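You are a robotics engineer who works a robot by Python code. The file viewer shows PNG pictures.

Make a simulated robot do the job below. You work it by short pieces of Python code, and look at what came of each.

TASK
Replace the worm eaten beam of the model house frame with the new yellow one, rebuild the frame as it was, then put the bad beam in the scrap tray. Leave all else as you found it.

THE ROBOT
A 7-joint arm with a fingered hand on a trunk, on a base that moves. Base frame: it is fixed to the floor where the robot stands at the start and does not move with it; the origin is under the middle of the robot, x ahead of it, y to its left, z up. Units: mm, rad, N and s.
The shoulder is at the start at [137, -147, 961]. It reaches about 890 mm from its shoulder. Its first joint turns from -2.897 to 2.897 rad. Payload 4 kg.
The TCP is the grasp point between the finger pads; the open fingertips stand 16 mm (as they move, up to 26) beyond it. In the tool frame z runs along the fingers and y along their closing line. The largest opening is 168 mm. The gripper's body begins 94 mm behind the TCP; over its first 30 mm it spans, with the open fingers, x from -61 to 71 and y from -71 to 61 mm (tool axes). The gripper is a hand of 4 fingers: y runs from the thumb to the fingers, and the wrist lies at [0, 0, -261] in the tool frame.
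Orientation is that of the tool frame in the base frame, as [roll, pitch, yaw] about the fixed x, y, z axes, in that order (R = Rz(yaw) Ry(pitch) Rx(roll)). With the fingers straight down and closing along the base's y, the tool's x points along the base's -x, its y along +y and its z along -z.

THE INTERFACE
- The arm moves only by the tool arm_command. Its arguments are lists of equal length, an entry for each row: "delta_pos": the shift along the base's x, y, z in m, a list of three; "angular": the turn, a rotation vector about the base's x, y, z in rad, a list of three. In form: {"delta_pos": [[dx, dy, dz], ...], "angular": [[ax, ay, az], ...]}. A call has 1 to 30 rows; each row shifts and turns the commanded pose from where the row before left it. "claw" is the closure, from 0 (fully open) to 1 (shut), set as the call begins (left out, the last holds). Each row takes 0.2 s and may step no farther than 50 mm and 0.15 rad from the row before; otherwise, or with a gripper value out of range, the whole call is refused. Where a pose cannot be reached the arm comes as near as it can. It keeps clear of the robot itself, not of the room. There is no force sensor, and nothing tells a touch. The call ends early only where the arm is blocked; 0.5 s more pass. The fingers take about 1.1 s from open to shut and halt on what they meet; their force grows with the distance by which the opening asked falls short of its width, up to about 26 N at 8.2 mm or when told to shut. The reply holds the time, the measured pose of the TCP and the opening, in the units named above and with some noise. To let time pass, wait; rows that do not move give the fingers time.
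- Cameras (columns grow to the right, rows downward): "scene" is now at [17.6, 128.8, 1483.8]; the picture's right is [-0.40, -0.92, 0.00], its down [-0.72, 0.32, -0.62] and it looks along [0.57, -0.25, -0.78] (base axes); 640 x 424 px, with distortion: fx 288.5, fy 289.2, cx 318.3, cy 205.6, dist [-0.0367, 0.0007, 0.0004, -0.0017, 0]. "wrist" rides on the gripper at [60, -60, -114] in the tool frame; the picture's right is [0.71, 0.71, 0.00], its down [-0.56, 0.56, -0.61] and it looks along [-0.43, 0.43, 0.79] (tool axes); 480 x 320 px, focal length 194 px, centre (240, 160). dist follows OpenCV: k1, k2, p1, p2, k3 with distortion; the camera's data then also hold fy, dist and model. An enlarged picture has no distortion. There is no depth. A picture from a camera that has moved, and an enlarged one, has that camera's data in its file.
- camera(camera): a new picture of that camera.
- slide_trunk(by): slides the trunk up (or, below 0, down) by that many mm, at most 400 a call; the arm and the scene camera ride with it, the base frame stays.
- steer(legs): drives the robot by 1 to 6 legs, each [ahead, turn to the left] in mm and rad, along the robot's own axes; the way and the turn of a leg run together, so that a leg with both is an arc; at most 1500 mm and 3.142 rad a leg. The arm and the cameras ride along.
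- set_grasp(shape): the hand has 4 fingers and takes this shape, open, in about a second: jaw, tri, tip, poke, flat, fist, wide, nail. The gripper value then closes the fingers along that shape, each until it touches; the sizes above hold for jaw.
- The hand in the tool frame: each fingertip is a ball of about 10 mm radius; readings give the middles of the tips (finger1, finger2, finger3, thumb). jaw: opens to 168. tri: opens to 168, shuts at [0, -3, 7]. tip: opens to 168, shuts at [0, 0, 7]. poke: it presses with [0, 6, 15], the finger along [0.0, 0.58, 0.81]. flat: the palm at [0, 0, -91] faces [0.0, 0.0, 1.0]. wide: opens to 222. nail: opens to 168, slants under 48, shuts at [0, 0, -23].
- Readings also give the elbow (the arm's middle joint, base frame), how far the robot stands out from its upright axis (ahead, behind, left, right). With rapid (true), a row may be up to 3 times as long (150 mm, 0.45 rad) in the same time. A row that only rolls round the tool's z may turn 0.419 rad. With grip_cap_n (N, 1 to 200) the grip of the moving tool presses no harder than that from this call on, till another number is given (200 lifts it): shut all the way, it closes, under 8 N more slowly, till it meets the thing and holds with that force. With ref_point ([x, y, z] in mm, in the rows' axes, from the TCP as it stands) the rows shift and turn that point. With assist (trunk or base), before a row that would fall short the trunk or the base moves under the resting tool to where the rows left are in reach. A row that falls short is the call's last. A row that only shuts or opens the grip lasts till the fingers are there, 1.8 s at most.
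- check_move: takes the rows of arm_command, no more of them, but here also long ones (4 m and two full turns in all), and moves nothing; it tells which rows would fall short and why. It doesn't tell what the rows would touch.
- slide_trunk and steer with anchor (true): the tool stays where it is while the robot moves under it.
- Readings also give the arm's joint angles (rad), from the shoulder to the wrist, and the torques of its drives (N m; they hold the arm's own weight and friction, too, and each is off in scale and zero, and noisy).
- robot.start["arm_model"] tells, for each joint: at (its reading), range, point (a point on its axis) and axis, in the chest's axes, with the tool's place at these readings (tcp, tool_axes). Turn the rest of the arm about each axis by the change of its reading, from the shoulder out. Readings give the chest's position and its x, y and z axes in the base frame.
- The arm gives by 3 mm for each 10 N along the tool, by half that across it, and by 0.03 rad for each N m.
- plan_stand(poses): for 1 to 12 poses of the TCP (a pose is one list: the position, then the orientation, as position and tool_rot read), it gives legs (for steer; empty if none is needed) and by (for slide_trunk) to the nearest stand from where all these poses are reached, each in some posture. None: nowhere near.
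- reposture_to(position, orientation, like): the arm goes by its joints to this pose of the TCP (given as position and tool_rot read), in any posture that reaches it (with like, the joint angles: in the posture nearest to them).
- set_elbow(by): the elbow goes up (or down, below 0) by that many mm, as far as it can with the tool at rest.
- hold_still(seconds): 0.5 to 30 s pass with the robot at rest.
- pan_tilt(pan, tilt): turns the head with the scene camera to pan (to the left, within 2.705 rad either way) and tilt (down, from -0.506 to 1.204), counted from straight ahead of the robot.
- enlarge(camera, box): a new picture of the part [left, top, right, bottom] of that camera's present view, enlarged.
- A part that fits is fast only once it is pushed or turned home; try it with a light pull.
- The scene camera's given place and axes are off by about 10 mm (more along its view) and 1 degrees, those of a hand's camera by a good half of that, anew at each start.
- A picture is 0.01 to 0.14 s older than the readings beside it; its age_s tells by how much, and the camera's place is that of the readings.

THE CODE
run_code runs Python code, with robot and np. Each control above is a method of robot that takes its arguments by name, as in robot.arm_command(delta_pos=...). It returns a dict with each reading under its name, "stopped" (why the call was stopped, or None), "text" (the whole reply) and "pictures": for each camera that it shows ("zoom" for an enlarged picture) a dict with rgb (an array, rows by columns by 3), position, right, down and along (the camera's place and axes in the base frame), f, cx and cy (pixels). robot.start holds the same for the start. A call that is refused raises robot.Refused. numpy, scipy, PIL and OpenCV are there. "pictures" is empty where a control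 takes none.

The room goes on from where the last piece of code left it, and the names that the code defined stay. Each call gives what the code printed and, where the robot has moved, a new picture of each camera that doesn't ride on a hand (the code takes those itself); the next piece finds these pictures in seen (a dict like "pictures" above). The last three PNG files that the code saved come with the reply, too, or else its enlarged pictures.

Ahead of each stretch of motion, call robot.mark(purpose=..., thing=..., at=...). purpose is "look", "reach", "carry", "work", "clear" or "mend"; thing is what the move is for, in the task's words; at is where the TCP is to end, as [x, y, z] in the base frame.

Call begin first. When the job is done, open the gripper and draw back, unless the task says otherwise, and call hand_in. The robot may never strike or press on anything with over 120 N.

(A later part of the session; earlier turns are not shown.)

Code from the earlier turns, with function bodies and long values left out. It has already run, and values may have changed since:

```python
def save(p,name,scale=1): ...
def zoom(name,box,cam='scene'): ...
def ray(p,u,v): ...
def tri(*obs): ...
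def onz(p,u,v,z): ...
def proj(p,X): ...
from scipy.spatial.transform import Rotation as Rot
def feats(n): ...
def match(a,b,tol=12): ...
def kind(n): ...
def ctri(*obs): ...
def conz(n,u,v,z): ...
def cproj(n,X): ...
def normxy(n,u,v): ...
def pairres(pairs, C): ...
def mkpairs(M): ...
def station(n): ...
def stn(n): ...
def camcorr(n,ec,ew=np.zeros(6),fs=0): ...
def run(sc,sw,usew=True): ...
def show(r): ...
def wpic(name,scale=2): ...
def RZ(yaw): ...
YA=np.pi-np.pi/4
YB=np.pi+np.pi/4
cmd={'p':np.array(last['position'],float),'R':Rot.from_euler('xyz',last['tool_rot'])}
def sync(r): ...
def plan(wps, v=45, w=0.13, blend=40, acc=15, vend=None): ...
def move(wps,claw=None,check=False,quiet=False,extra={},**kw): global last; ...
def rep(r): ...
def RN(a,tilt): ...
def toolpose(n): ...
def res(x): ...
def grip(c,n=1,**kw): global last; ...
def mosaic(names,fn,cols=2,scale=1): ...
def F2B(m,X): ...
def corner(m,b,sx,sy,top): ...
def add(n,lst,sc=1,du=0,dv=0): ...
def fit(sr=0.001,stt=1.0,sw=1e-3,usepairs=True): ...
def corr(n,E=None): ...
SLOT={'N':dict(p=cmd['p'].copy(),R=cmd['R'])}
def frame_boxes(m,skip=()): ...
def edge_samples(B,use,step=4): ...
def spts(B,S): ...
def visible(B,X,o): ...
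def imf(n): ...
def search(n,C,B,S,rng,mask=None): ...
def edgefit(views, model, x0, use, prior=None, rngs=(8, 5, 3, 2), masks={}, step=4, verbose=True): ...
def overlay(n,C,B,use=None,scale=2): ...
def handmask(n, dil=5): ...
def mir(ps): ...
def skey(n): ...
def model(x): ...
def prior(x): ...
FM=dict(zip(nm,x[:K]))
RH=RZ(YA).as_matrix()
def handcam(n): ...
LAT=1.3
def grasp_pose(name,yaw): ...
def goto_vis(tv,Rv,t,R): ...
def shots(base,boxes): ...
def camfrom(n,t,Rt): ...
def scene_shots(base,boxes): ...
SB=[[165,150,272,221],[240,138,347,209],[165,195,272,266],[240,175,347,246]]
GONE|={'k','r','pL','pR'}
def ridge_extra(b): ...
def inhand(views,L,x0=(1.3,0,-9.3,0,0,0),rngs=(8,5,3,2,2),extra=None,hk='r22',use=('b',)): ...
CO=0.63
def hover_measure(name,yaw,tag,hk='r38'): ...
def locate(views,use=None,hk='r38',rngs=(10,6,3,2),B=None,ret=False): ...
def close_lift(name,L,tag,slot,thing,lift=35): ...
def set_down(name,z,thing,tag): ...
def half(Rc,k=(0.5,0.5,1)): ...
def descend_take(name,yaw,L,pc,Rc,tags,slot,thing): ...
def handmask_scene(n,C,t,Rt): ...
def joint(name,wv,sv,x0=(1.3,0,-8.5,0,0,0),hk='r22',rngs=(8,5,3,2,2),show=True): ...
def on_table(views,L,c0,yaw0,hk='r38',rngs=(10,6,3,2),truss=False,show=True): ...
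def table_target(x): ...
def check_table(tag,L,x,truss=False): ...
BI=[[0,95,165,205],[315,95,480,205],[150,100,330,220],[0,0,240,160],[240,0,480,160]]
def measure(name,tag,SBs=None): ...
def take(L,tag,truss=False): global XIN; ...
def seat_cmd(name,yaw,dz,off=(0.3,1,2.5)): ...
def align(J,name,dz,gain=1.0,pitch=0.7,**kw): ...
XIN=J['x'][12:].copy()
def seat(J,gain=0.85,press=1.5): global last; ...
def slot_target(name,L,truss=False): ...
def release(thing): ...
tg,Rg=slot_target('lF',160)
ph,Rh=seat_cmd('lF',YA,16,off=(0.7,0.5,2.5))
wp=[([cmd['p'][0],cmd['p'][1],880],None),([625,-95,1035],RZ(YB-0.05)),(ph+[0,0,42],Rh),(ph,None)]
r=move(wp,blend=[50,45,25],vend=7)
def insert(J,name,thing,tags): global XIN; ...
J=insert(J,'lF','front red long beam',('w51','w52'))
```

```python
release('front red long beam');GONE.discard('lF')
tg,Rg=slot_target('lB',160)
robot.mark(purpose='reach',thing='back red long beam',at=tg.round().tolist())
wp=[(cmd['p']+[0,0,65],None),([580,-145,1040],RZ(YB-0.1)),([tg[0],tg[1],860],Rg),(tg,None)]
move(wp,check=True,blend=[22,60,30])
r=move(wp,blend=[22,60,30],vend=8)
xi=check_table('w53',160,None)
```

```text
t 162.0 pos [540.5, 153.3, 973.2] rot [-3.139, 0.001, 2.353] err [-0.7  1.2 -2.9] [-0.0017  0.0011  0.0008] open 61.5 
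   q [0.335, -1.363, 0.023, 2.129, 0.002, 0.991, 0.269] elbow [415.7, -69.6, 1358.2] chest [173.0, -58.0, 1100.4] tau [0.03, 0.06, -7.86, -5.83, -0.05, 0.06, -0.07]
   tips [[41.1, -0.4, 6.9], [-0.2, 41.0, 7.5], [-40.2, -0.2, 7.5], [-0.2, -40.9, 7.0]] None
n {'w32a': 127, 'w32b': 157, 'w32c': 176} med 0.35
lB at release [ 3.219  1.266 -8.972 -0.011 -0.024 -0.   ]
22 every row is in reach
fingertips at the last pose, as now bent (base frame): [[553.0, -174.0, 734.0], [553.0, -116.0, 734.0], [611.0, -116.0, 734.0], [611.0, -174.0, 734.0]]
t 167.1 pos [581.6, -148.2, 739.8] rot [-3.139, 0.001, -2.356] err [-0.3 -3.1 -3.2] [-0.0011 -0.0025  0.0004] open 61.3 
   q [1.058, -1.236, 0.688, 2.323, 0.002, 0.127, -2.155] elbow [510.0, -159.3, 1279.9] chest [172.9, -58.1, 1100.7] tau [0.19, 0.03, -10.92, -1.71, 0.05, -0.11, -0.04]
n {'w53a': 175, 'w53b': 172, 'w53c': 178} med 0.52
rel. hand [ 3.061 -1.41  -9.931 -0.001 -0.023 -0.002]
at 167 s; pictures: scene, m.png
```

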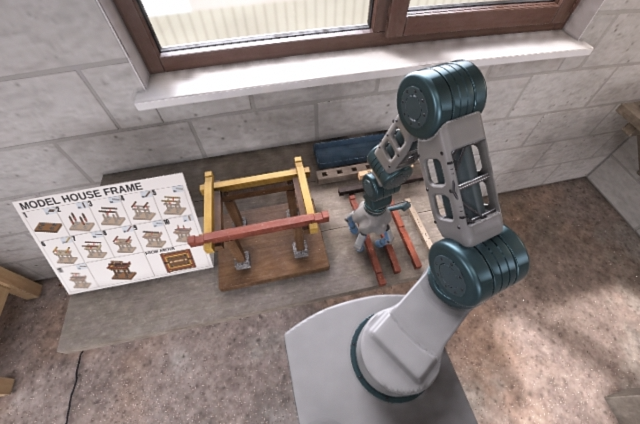

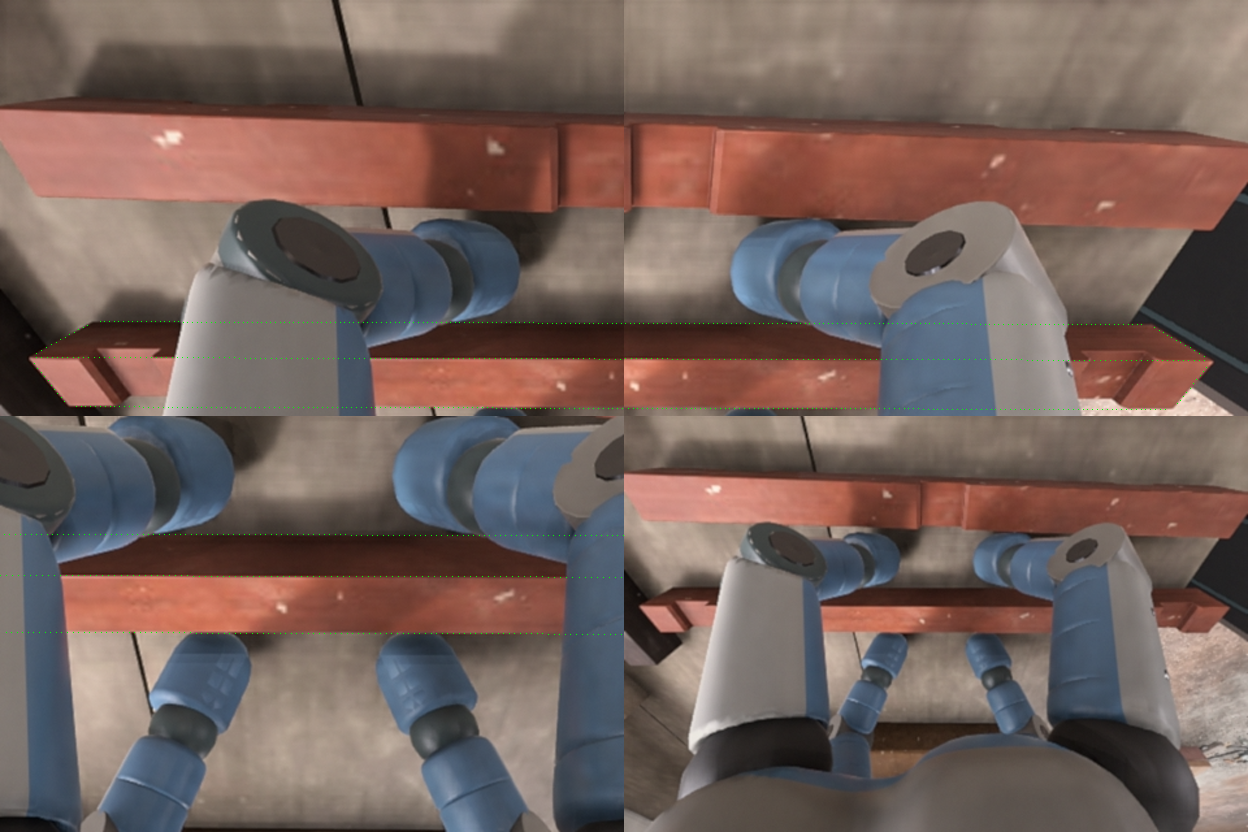

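```python
x=take(160,'w54')
ph,Rh=seat_cmd('lB',YA,16,off=(0.0,0.3,2.0))
robot.mark(purpose='carry',thing='back red long beam',at=(ph-[0,0,16]).round().tolist())
wp=[([cmd['p'][0],cmd['p'][1],880],None),([650,-135,1040],RZ(YB-0.15)),(ph+[0,0,45],Rh),(ph,None)]
move(wp,check=True,blend=[50,55,25])
r=move(wp,blend=[50,55,25],vend=7);print(r['fingertips'])
J=measure('lB','w55')
```

```text
t 169.0 pos [581.7, -148.2, 739.7] rot [-3.139, 0.001, -2.356] err [-0.2 -3.1 -3.3] [-0.0011 -0.0025  0.0004] open 28.9 
   q [1.058, -1.236, 0.688, 2.323, 0.002, 0.127, -2.155] elbow [510.0, -159.3, 1279.9] chest [173.0, -58.1, 1100.7] tau [-0.17, 0.14, -10.9, -1.75, 0.0, 0.01, -0.03]
   tips [[21.0, -0.1, 6.1], [0.6, 23.1, 6.5], [-23.6, 0.2, 5.6], [-0.3, -21.7, 6.2]] None
n {'w54a': 114, 'w54b': 104, 'w54c': 52} med 0.69
in hand [ 1.868 -1.414 -8.131 -0.002 -0.011 -0.011]
21 every row is in reach
fingertips at the last pose, as now bent (base frame): [[706.0, 166.0, 983.0], [737.0, 167.0, 983.0], [737.0, 135.0, 983.0], [705.0, 135.0, 983.0]]
t 173.9 pos [719.6, 149.6, 989.2] rot [-3.139, 0.001, 2.362] err [-1.5 -1.4 -2.1] [-0.0025  0.0011  0.0041] open 28.9 
   q [0.278, -0.906, 0.389, 1.585, 0.0, 1.169, -0.138] elbow [500.8, -18.4, 1329.1] chest [173.0, -58.0, 1100.9] tau [0.09, -0.07, -12.78, -6.18, -0.15, -0.04, -0.08]
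[[21.0, -0.1, 6.1], [0.6, 23.1, 6.5], [-22.1, -0.2, 5.7], [-0.4, -21.3, 4.4]]
n {'w55a': 82, 'w55b': 78, 'w55c': 67, 'w55d': 172, 'w55e': 174, 'f55a': 321, 'f55b': 366, 'f55c': 307, 'f55d': 410} med 0.62
tool [719.6 150.3 989.2] cmd-vis [1.5 0.7 2.2] in hand [ 2.019 -1.766 -8.462 -0.004  0.003 -0.013] 
 beam-seat [-1.36 -1.48 14.5 ] turn needed [ 0.0044 -0.0029 -0.0001] ends [[-1.4, -1.5, 15.0], [-1.4, -1.5, 14.0]]
at 174 s; pictures: scene, m.png
```

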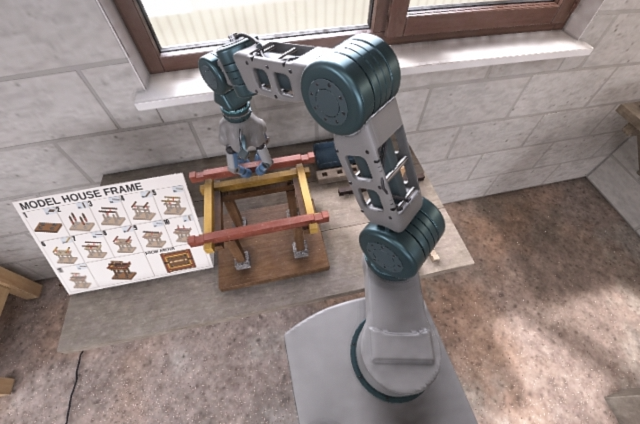

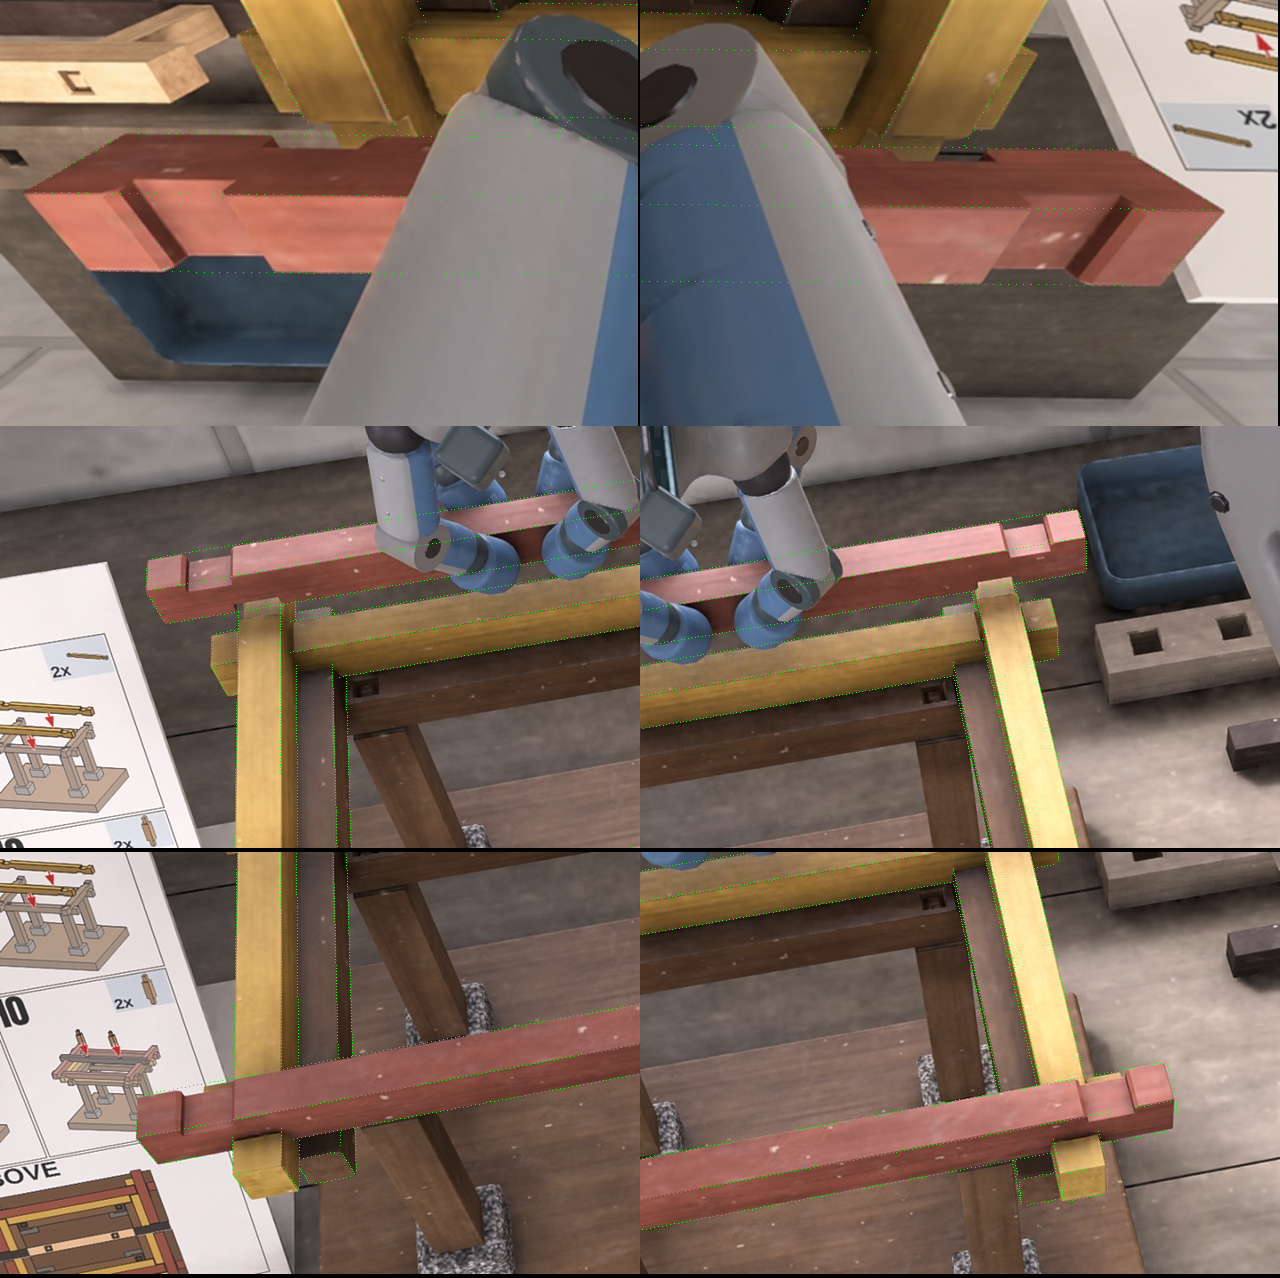

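```python
J=insert(J,'lB','back red long beam',('w56','w57'))
```

```text
step [ 1.09  1.17 -6.99] [ 0.0031 -0.     -0.0001]
t 174.9 pos [723.1, 151.5, 982.4] rot [-3.139, 0.001, 2.362] err [ 0.9 -0.7 -1.9] [-0.0057  0.0011  0.0041] open 28.3 
   q [0.276, -0.904, 0.405, 1.587, 0.0, 1.15, -0.14] elbow [503.5, -17.5, 1327.1] chest [173.0, -57.9, 1100.9] tau [-0.05, -0.07, -13.07, -6.13, 0.01, -0.04, -0.06]
n {'w56a': 86, 'w56b': 82, 'w56c': 60, 'w56d': 180, 'w56e': 164, 'f56a': 310, 'f56b': 359, 'f56c': 306, 'f56d': 409} med 0.64
tool [721.5 152.  982. ] cmd-vis [0.6 0.2 2.4] in hand [ 1.996 -1.7   -8.498 -0.003  0.002 -0.013] 
 beam-seat [0.59 0.32 7.27] turn needed [ 0.002  -0.0018 -0.0023] ends [[0.9, 0.3, 7.5], [0.3, 0.3, 7.0]]
lat [-0.5  -0.27  0.  ] h 7.3
t 176.1 pos [720.4, 151.3, 973.8] rot [-3.142, 0.003, 2.353] err [-1.3 -0.6 -1.8] [-0.005  -0.0024 -0.0026] open 27.9 
   q [0.278, -0.909, 0.412, 1.604, 0.003, 1.126, -0.131] elbow [504.7, -14.1, 1329.0] chest [172.2, -57.2, 1100.5] tau [-0.26, 0.62, -11.47, -5.37, -0.07, -0.03, -0.06]
[[21.0, -0.1, 6.1], [0.6, 23.1, 6.5], [-22.1, -0.2, 5.7], [-0.5, -22.0, 5.7]] None
n {'w57a': 87, 'w57b': 76, 'w57c': 74, 'w57d': 146, 'w57e': 142, 'f57a': 294, 'f57b': 335, 'f57c': 306, 'f57d': 422} med 0.57
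tool [720.6 152.  974.3] cmd-vis [ 1.1 -0.1  1.3] in hand [ 1.933 -1.69  -8.226 -0.001 -0.008 -0.009] 
 beam-seat [-0.46  0.28 -0.11] turn needed [0.0017 0.0092 0.0023] ends [[-0.7, 0.3, 0.1], [-0.2, 0.3, -0.3]]
at 176 s; pictures: scene, m.png
```

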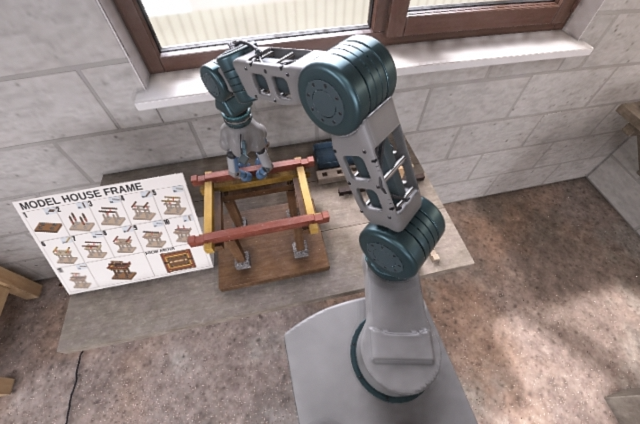

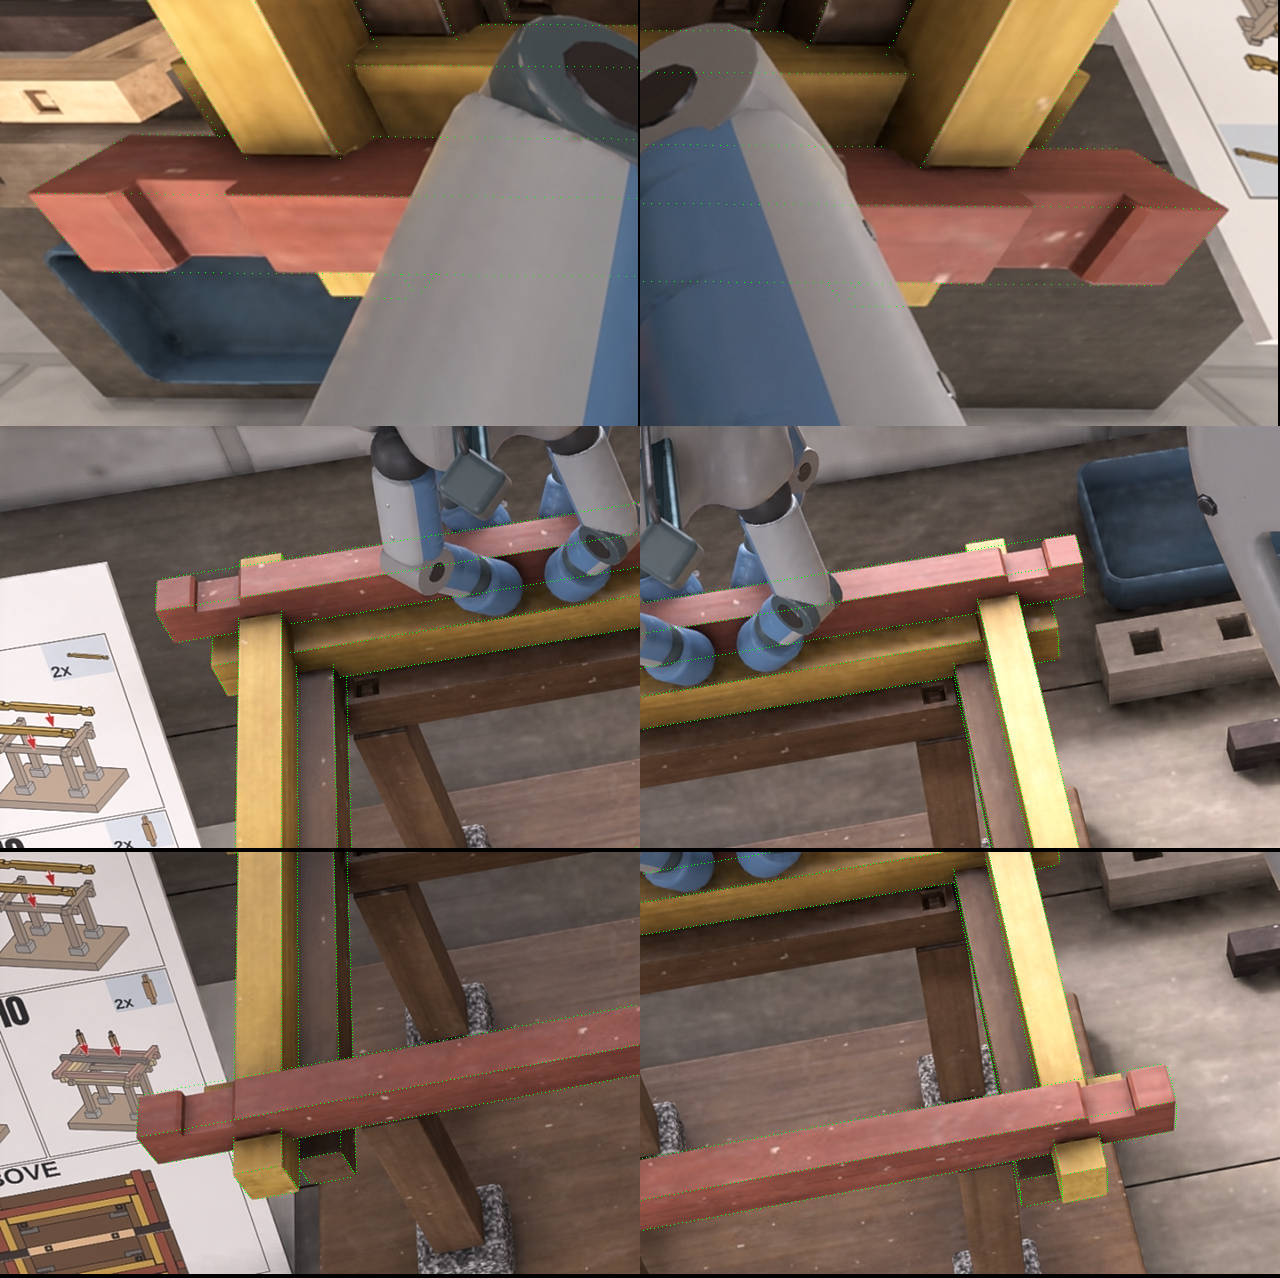

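```python
release('back red long beam');GONE.discard('lB')
tg,Rg=slot_target('cL',130);tg=tg+[0,0.7,0.7]
robot.mark(purpose='reach',thing='left red cross beam',at=tg.round().tolist())
wp=[(cmd['p']+[0,0,65],None),([615,-150,1040],RZ(YB-0.2)),([tg[0],tg[1],860],Rg),(tg,None)]
move(wp,check=True,blend=[22,60,40])
r=move(wp,blend=[22,60,40],vend=8)
xi=check_table('w58',130,None)
```

```text
t 177.4 pos [721.1, 152.6, 973.4] rot [-3.14, 0.001, 2.353] err [-0.6  0.7 -2.2] [-0.005   0.0005 -0.0026] open 63.9 
   q [0.278, -0.909, 0.415, 1.606, 0.002, 1.121, -0.127] elbow [506.3, -16.7, 1324.9] chest [172.4, -57.1, 1100.4] tau [-0.02, 0.25, -12.97, -5.89, -0.04, 0.07, -0.04]
   tips [[41.3, 0.4, 6.2], [-0.1, 40.8, 6.2], [-40.8, -0.4, 6.6], [-0.7, -40.5, 5.8]] None
n {'w27a': 118, 'w27b': 93, 'w27c': 155} med 0.45
cL at release [ 2.984 -1.519 -9.511  0.014 -0.006 -0.018]
21 every row is in reach
fingertips at the last pose, as now bent (base frame): [[550.0, -231.0, 733.0], [551.0, -173.0, 734.0], [608.0, -174.0, 733.0], [608.0, -232.0, 734.0]]
t 182.3 pos [576.6, -201.2, 739.3] rot [-3.141, 0.004, -2.373] err [-3.4  1.4 -3.1] [ 0.0024 -0.0033 -0.0006] open 63.8 
   q [1.121, -1.103, 0.681, 2.325, -0.003, 0.134, -2.332] elbow [506.7, -204.1, 1281.7] chest [173.5, -56.3, 1098.9] tau [0.48, -0.34, -11.4, -1.36, 0.09, -0.1, 0.02]
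n {'w58a': 112, 'w58b': 111, 'w58c': 157} med 0.56
rel. hand [  0.277  -2.006 -10.247  -0.001  -0.003  -0.01 ]
at 182 s; pictures: scene, m.png
```

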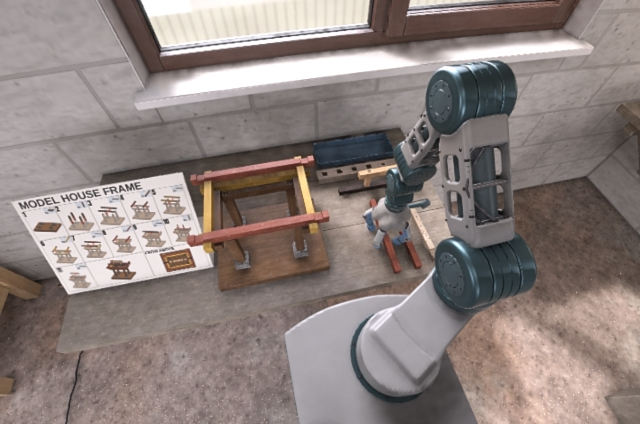

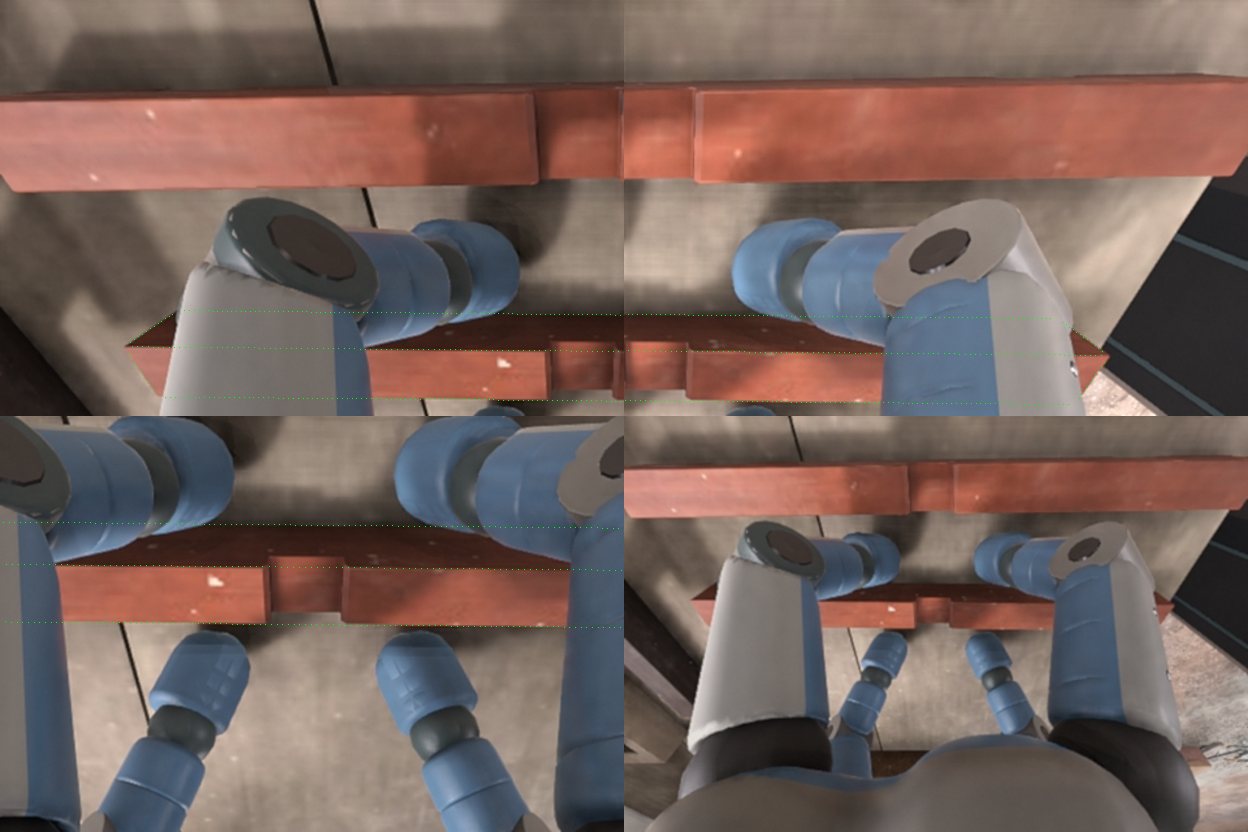

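```python
x=take(130,'w59')
ph,Rh=seat_cmd('cL',YB,17,off=(-0.8,1.2,2.0))
robot.mark(purpose='carry',thing='left red cross beam',at=(ph-[0,0,17]).round().tolist())
wp=[([cmd['p'][0],cmd['p'][1],860],None),([600,-130,1045],None),(ph+[0,0,42],Rh),(ph,None)]
move(wp,check=True,blend=[50,65,25])
r=move(wp,blend=[50,65,25],vend=7);print(r['fingertips'])
SBL=[[165,150,272,221],[165,195,272,266]]
J=measure('cL','w60',SBL)
```

```text
t 184.2 pos [576.4, -201.1, 739.6] rot [-3.141, 0.004, -2.373] err [-3.6  1.5 -2.8] [ 0.0024 -0.0033 -0.0006] open 29.6 
   q [1.121, -1.105, 0.679, 2.327, -0.003, 0.133, -2.332] elbow [506.7, -204.1, 1281.7] chest [173.5, -56.4, 1098.8] tau [-0.27, 0.18, -10.88, -1.94, 0.02, -0.16, -0.06]
   tips [[23.5, 0.8, 6.3], [-0.7, 24.3, 6.9], [-23.2, -0.2, 6.4], [0.1, -23.8, 6.3]] None
n {'w59a': 45, 'w59b': 57, 'w59c': 32} med 0.17
in hand [  2.672   3.541 -11.842  -0.003   0.007  -0.014]
20 every row is in reach
fingertips at the last pose, as now bent (base frame): [[618.0, 268.0, 999.0], [617.0, 301.0, 998.0], [650.0, 300.0, 1000.0], [651.0, 267.0, 1000.0]]
t 188.9 pos [635.5, 283.5, 1005.9] rot [-3.138, 0.0, -2.353] err [ 0.3 -0.9 -2.1] [-0.0025 -0.0026 -0.002 ] open 28.2 
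   q [0.168, -1.141, 0.468, 1.412, 0.014, 1.262, -1.375] elbow [479.6, 46.0, 1316.5] chest [174.8, -56.5, 1100.7] tau [0.34, 0.21, -14.39, -6.28, -0.13, -0.01, -0.03]
[[20.4, -0.1, 6.4], [0.6, 22.4, 6.0], [-22.8, -0.2, 5.5], [-0.6, -22.4, 6.3]]
n {'w60a': 41, 'w60b': 51, 'w60c': 65, 'w60d': 176, 'w60e': 175, 'f60a': 291, 'f60b': 343} med 0.69
tool [ 635.4  281.5 1005.5] cmd-vis [-0.2  2.9  2.6] in hand [ 1.798  1.739 -9.552  0.01  -0.009 -0.019] 
 beam-seat [-0.5  -2.55 17.7 ] turn needed [-0.0064 -0.007   0.0048] ends [[-0.5, -3.0, 17.1], [-0.5, -2.1, 18.3]]
at 189 s; pictures: scene, m.png
```

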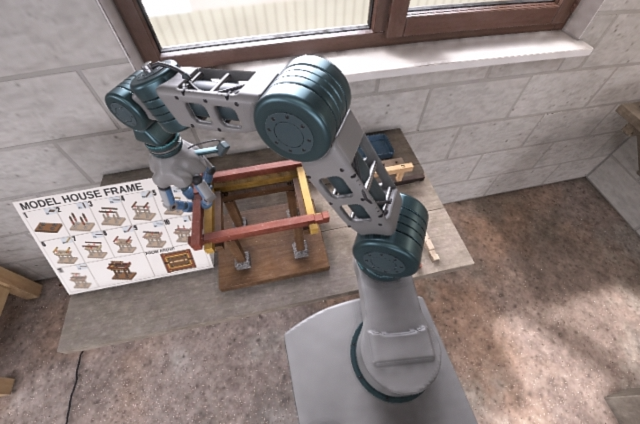

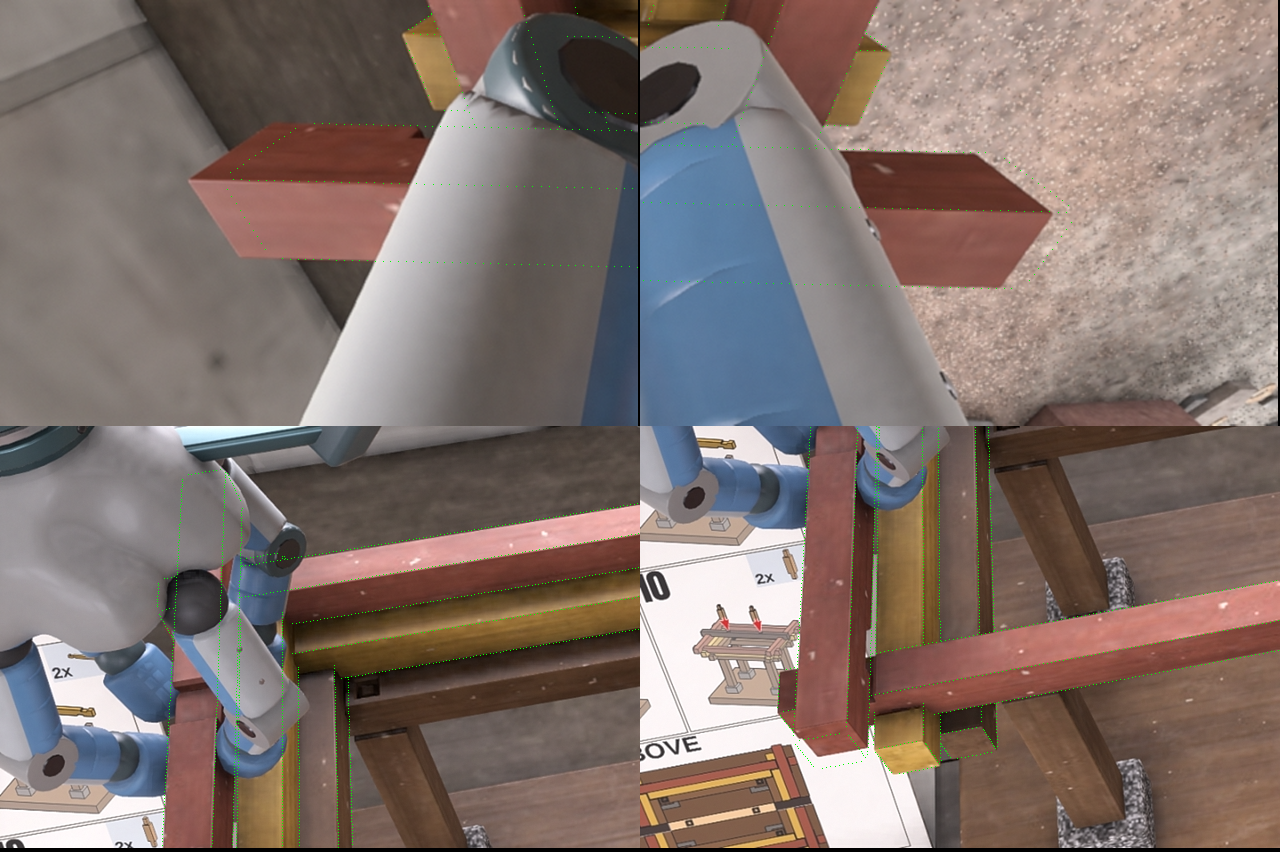

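```python
J=joint('cL',['w60'+k for k in 'abcde'],['f60a','f60b'],x0=(1.8,-2,-9,0,0,-0.019),rngs=(14,8,5,3,2,2))
```

```text
n {'w60a': 56, 'w60b': 51, 'w60c': 63, 'w60d': 187, 'w60e': 176, 'f60a': 292, 'f60b': 352} med 0.68
tool [ 635.4  281.6 1005.4] cmd-vis [-0.2  2.8  2.6] in hand [ 1.349 -3.191 -8.885  0.006 -0.011 -0.022] 
 beam-seat [ 4.43 -2.95 18.37] turn needed [-0.0087 -0.0037  0.0071] ends [[4.4, -3.6, 18.0], [4.4, -2.3, 18.7]]
at 189 s; pictures: m.png
```

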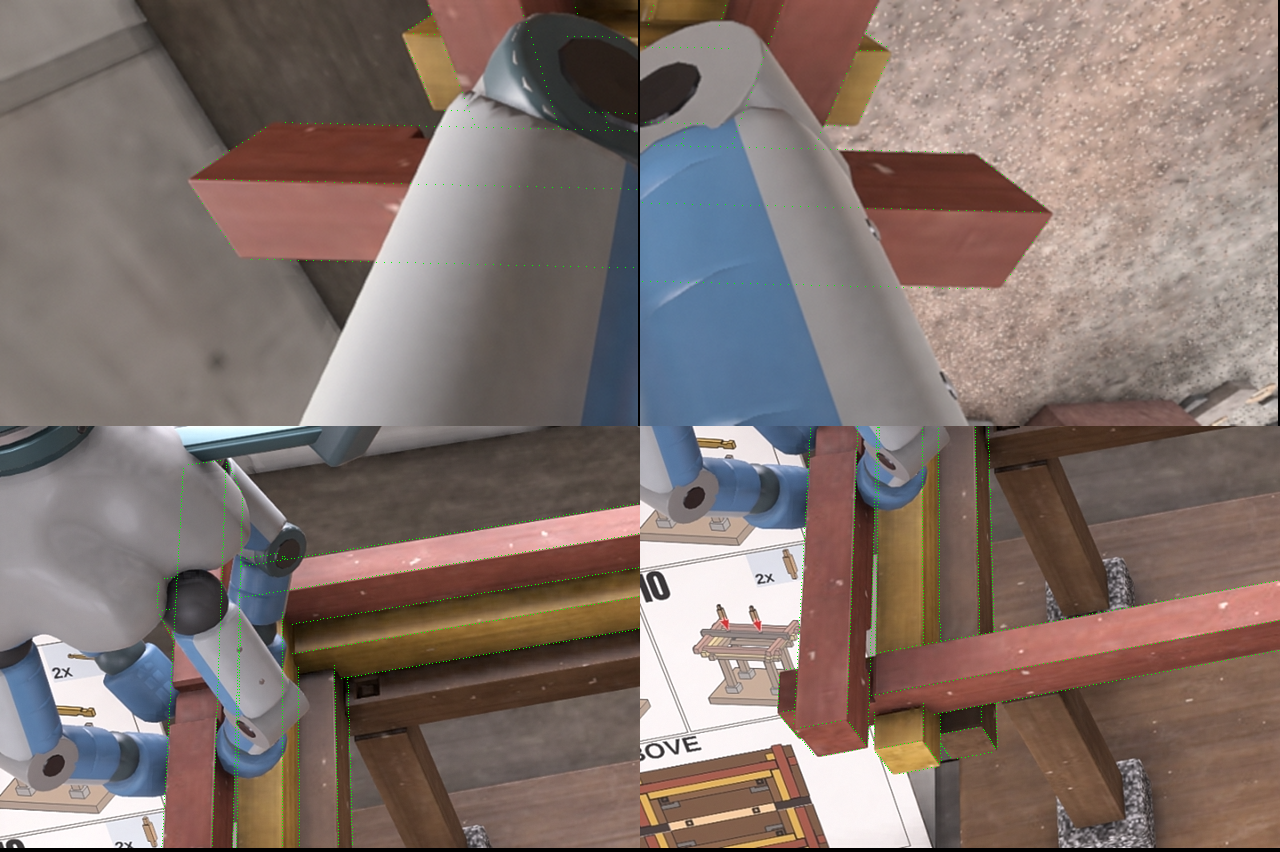

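```python
def insert(J,name,thing,tags,SBs=None,gain=0.85):
    global XIN
    align(J,name,7.8,gain=gain);XIN=J['x'][12:].copy()
    J=measure(name,tags[0],SBs);d=J['c']-J['cs'];yaw=J['dR'].as_rotvec()[2]
    if abs(d[:2]).max()>1.8 or abs(yaw)>0.012 or d[2]<5.8: print('NOT SEATED YET');return J
    robot.mark(purpose='work',thing=thing,at=(cmd['p']-[0,0,9]).round().tolist())
    seat(J);return measure(name,tags[1],SBs)
J=insert(J,'cL','left red cross beam',('w61','w62'),SBL,gain=0.9)
```

```text
step [ -4.     2.64 -10.58] [-0.     -0.0027  0.0071]
t 190.0 pos [630.6, 286.4, 994.5] rot [-3.138, 0.002, -2.344] err [-0.6 -0.6 -3. ] [-0.0011 -0.0013 -0.0002] open 28.1 
   q [0.168, -1.154, 0.478, 1.435, 0.012, 1.229, -1.37] elbow [478.9, 49.5, 1315.0] chest [174.7, -56.6, 1100.7] tau [0.4, -0.02, -14.18, -6.33, -0.04, 0.04, -0.07]
n {'w61a': 60, 'w61b': 50, 'w61c': 58, 'w61d': 182, 'w61e': 167, 'f61a': 274, 'f61b': 341} med 0.72
tool [631.4 285.2 994.1] cmd-vis [-0.2  1.9  3.4] in hand [ 1.358 -3.279 -8.905  0.007 -0.013 -0.022] 
 beam-seat [0.52 0.7  6.99] turn needed [-0.0112 -0.0028 -0.0014] ends [[0.5, 0.8, 6.7], [0.5, 0.6, 7.3]]
lat [-0.44 -0.59  0.  ] h 7.0
t 191.5 pos [630.0, 286.2, 987.4] rot [-3.138, 0.002, -2.344] err [-0.7 -0.2 -1.6] [-0.0011 -0.0013  0.0013] open 28.1 
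   q [0.173, -1.161, 0.487, 1.447, 0.012, 1.206, -1.368] elbow [478.4, 51.5, 1316.7] chest [174.7, -56.6, 1100.7] tau [-0.03, -0.08, -13.28, -5.6, -0.03, 0.13, -0.03]
[[20.4, -0.1, 6.4], [0.6, 22.4, 6.0], [-22.8, -0.2, 5.5], [-0.6, -22.4, 6.3]] None
n {'w62a': 60, 'w62b': 51, 'w62c': 41, 'w62d': 162, 'w62e': 154, 'f62a': 234, 'f62b': 306} med 0.66
tool [631.1 284.6 987. ] cmd-vis [-0.4  1.8  1.9] in hand [ 1.38  -3.397 -8.815  0.004 -0.014 -0.021] 
 beam-seat [0.34 0.18 0.03] turn needed [-0.0128  0.0007 -0.0015] ends [[0.3, 0.3, 0.1], [0.3, 0.0, -0.0]]
at 192 s; pictures: scene, m.png
```

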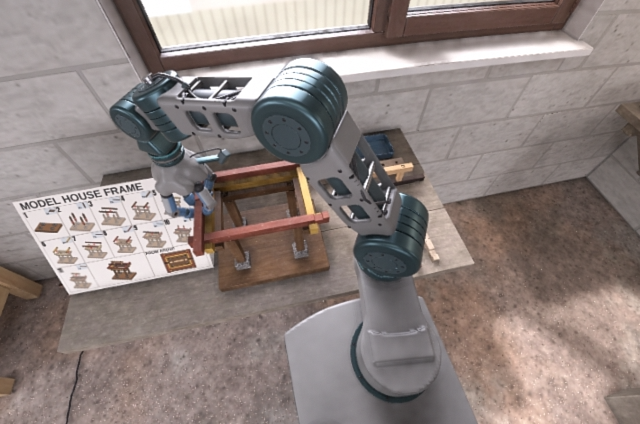

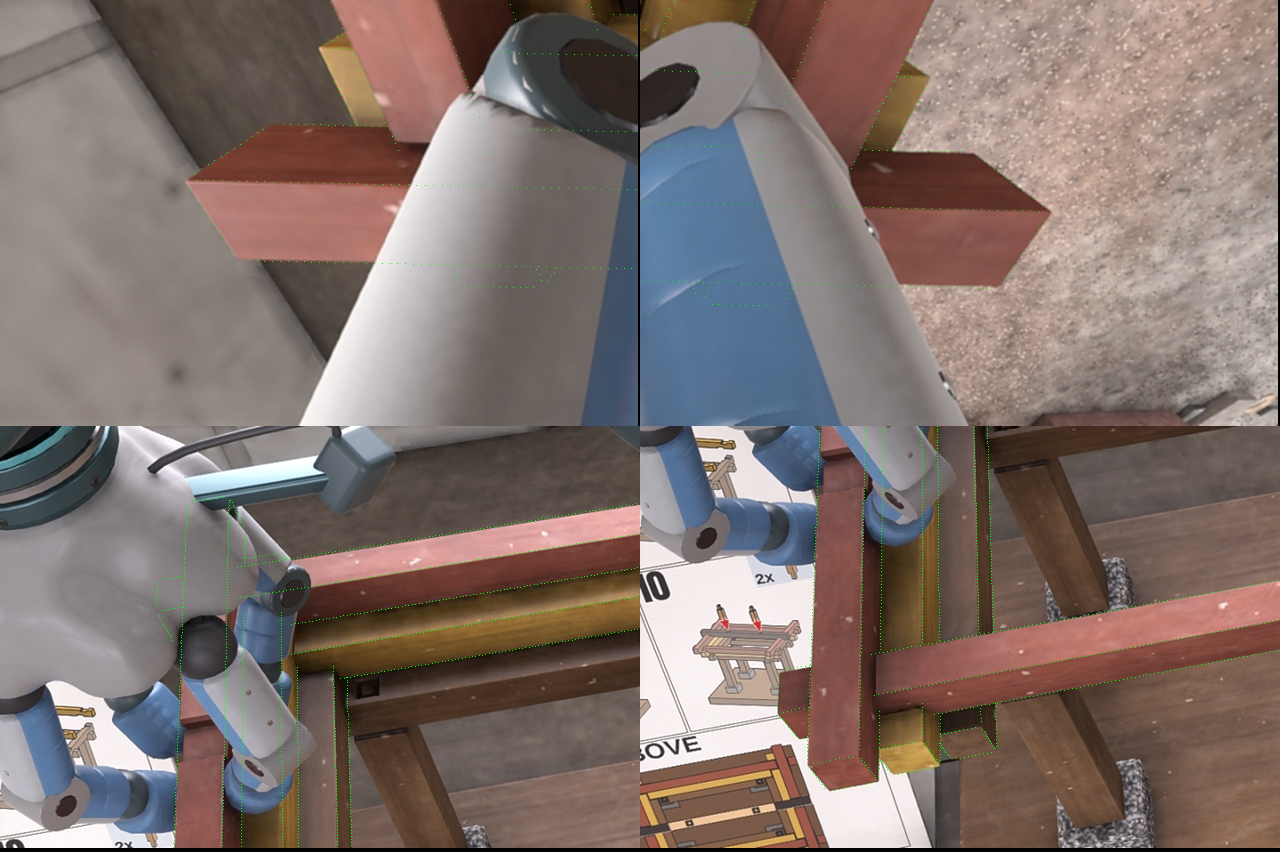

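```python
release('left red cross beam');GONE.discard('cL')
tg,Rg=slot_target('cR',130);tg=tg+[1.0,0,0.3]
robot.mark(purpose='reach',thing='right red cross beam',at=tg.round().tolist())
wp=[(cmd['p']+[0,0,62],None),([600,-130,1045],Rg),([tg[0],tg[1],860],None),(tg,None)]
move(wp,check=True,blend=[22,60,45])
r=move(wp,blend=[22,60,45],vend=8)
xi=check_table('w63',130,None)
```

```text
t 192.8 pos [631.0, 286.0, 987.4] rot [-3.138, 0.0, -2.344] err [ 0.3 -0.4 -1.6] [-0.0025  0.0001  0.0013] open 63.9 
   q [0.173, -1.161, 0.489, 1.449, 0.01, 1.204, -1.368] elbow [480.8, 46.1, 1317.7] chest [174.7, -56.6, 1100.7] tau [0.02, 0.18, -13.99, -6.2, -0.01, 0.05, -0.03]
   tips [[41.1, 1.0, 5.8], [0.5, 41.1, 6.7], [-41.0, -0.1, 6.7], [0.1, -41.0, 6.3]] None
n {'w22a': 117, 'w22b': 121, 'w22c': 152} med 0.54
cR at release [ 0.836  0.851 -8.235  0.001 -0.015 -0.004]
21 every row is in reach
fingertips at the last pose, as now bent (base frame): [[551.0, -295.0, 734.0], [551.0, -237.0, 734.0], [609.0, -237.0, 734.0], [609.0, -295.0, 735.0]]
t 197.6 pos [579.0, -267.6, 739.8] rot [-3.141, 0.001, -2.356] err [-1.2 -2.1 -3.3] [ 0.0003 -0.0011  0.0016] open 63.5 
   q [1.22, -1.005, 0.716, 2.231, 0.002, 0.194, -2.546] elbow [489.7, -251.1, 1275.4] chest [174.5, -58.3, 1099.4] tau [-0.03, 0.35, -12.03, -1.95, 0.04, -0.09, -0.1]
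n {'w63a': 115, 'w63b': 121, 'w63c': 156} med 0.51
rel. hand [ 2.697 -0.9   -9.83   0.008 -0.012  0.005]
at 198 s; pictures: scene, m.png
```

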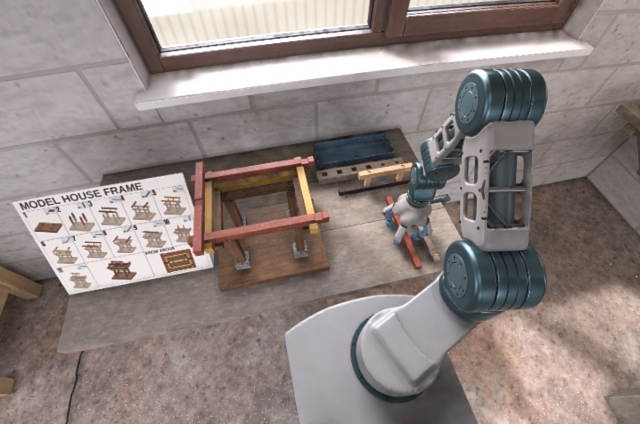

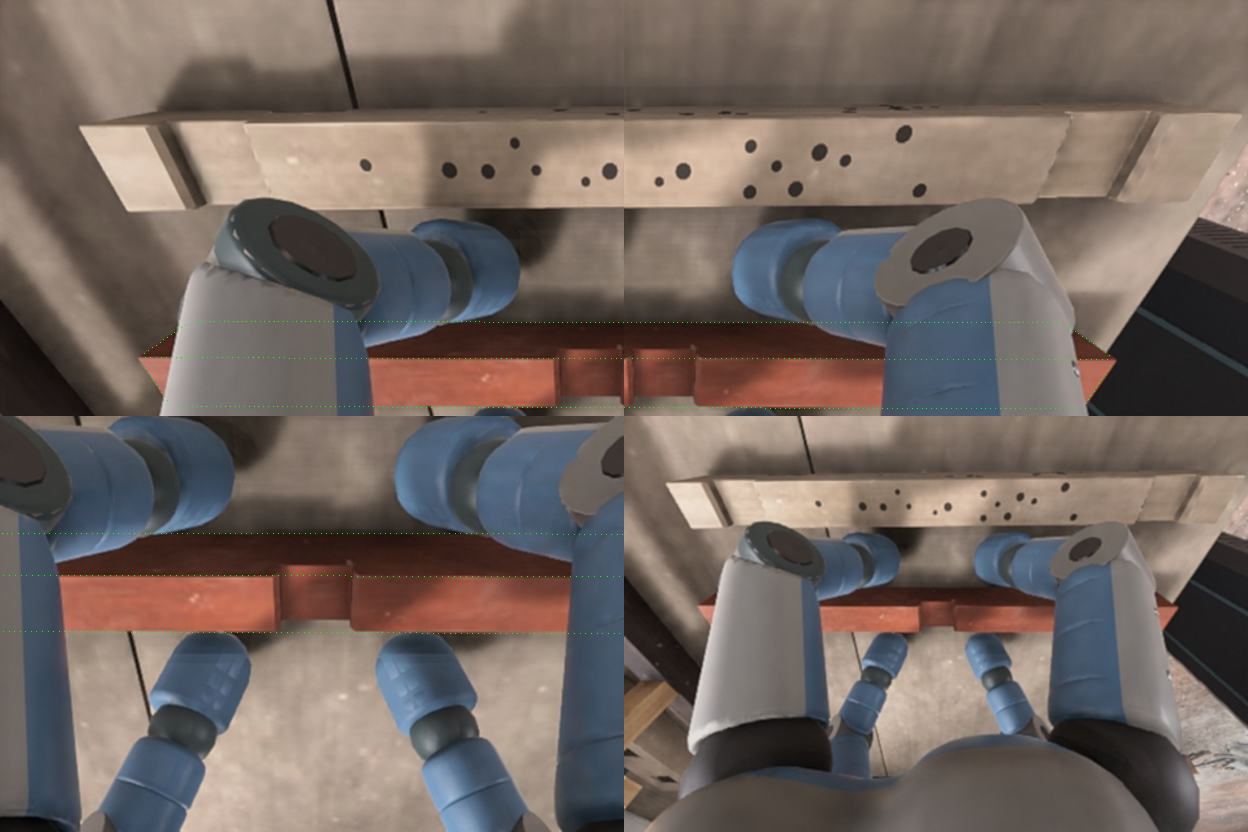

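```python
def take(L,tag,xi,truss=False):
    global XIN
    r=grip(1);wpic(tag,0);vs=shots(tag,BI[:3]);x,_=inhand(vs,L,x0=(xi[0],xi[1],xi[2]+0.7,xi[3],0,xi[5]),rngs=(16,10,6,3,2),extra=ridge_extra if truss else None);print('in hand',x.round(3))
    XIN=x.copy();XIN[2]+=0.5;XIN[3:5]=0;return x
def measure(name,tag,SBs=None,rngs=(12,8,5,3,2)):
    wpic(tag,0);wv=shots(tag,BI);sv=scene_shots('f'+tag[1:],SBs or SB)
    return joint(name,wv,sv,x0=XIN,rngs=rngs)
x=take(130,'w64',xi)
ph,Rh=seat_cmd('cR',YB,16,off=(0,1.2,2.7))
robot.mark(purpose='carry',thing='right red cross beam',at=(ph-[0,0,16]).round().tolist())
wp=[([cmd['p'][0],cmd['p'][1],850],None),([610,-130,1045],None),(ph+[0,0,42],Rh),(ph,None)]
move(wp,check=True,blend=[50,65,25])
r=move(wp,blend=[50,65,25],vend=7);print(r['fingertips'])
J=measure('cR','w65')
```

```text
t 199.5 pos [578.9, -267.4, 740.3] rot [-3.141, 0.001, -2.356] err [-1.3 -1.9 -2.8] [ 0.0003 -0.0011  0.0016] open 32.3 
   q [1.22, -1.005, 0.714, 2.232, 0.002, 0.195, -2.546] elbow [490.8, -247.9, 1273.7] chest [174.4, -58.2, 1099.4] tau [-0.27, 0.27, -11.39, -2.36, 0.08, -0.11, 0.0]
   tips [[25.7, 0.1, 6.4], [0.2, 22.5, 7.3], [-22.3, 0.4, 6.0], [0.1, -25.5, 6.4]] None
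n {'w64a': 63, 'w64b': 79, 'w64c': 33} med 0.38
in hand [  0.862   2.638 -10.018  -0.008  -0.012  -0.011]
15 every row is in reach
fingertips at the last pose, as now bent (base frame): [[615.0, -2.0, 998.0], [616.0, 32.0, 997.0], [649.0, 32.0, 998.0], [651.0, -3.0, 998.0]]
t 203.2 pos [634.0, 16.4, 1004.1] rot [-3.139, 0.001, -2.356] err [ 0.9  0.2 -2.3] [-0.0011 -0.0025 -0.0016] open 31.0 
   q [0.66, -1.213, 0.035, 2.005, 0.005, 1.101, -1.784] elbow [403.8, -131.6, 1362.0] chest [173.7, -57.3, 1101.6] tau [0.5, 0.32, -9.06, -6.15, -0.03, 0.04, -0.05]
[[23.0, -0.3, 6.1], [-0.1, 22.5, 5.9], [-21.4, -0.2, 7.3], [0.2, -23.4, 6.3]]
n {'w65a': 44, 'w65b': 51, 'w65c': 99, 'w65d': 49, 'w65e': 48, 'f65a': 509, 'f65b': 278, 'f65c': 408, 'f65d': 462} med 0.7
tool [ 634.    14.6 1003. ] cmd-vis [-1.   1.6  3.4] in hand [ 0.707  1.036 -9.492  0.009 -0.    -0.012] 
 beam-seat [ 1.26 -0.62 15.35] turn needed [ 0.0028 -0.0086  0.0059] ends [[1.3, -1.1, 14.6], [1.3, -0.1, 16.1]]
at 203 s; pictures: scene, m.png
```

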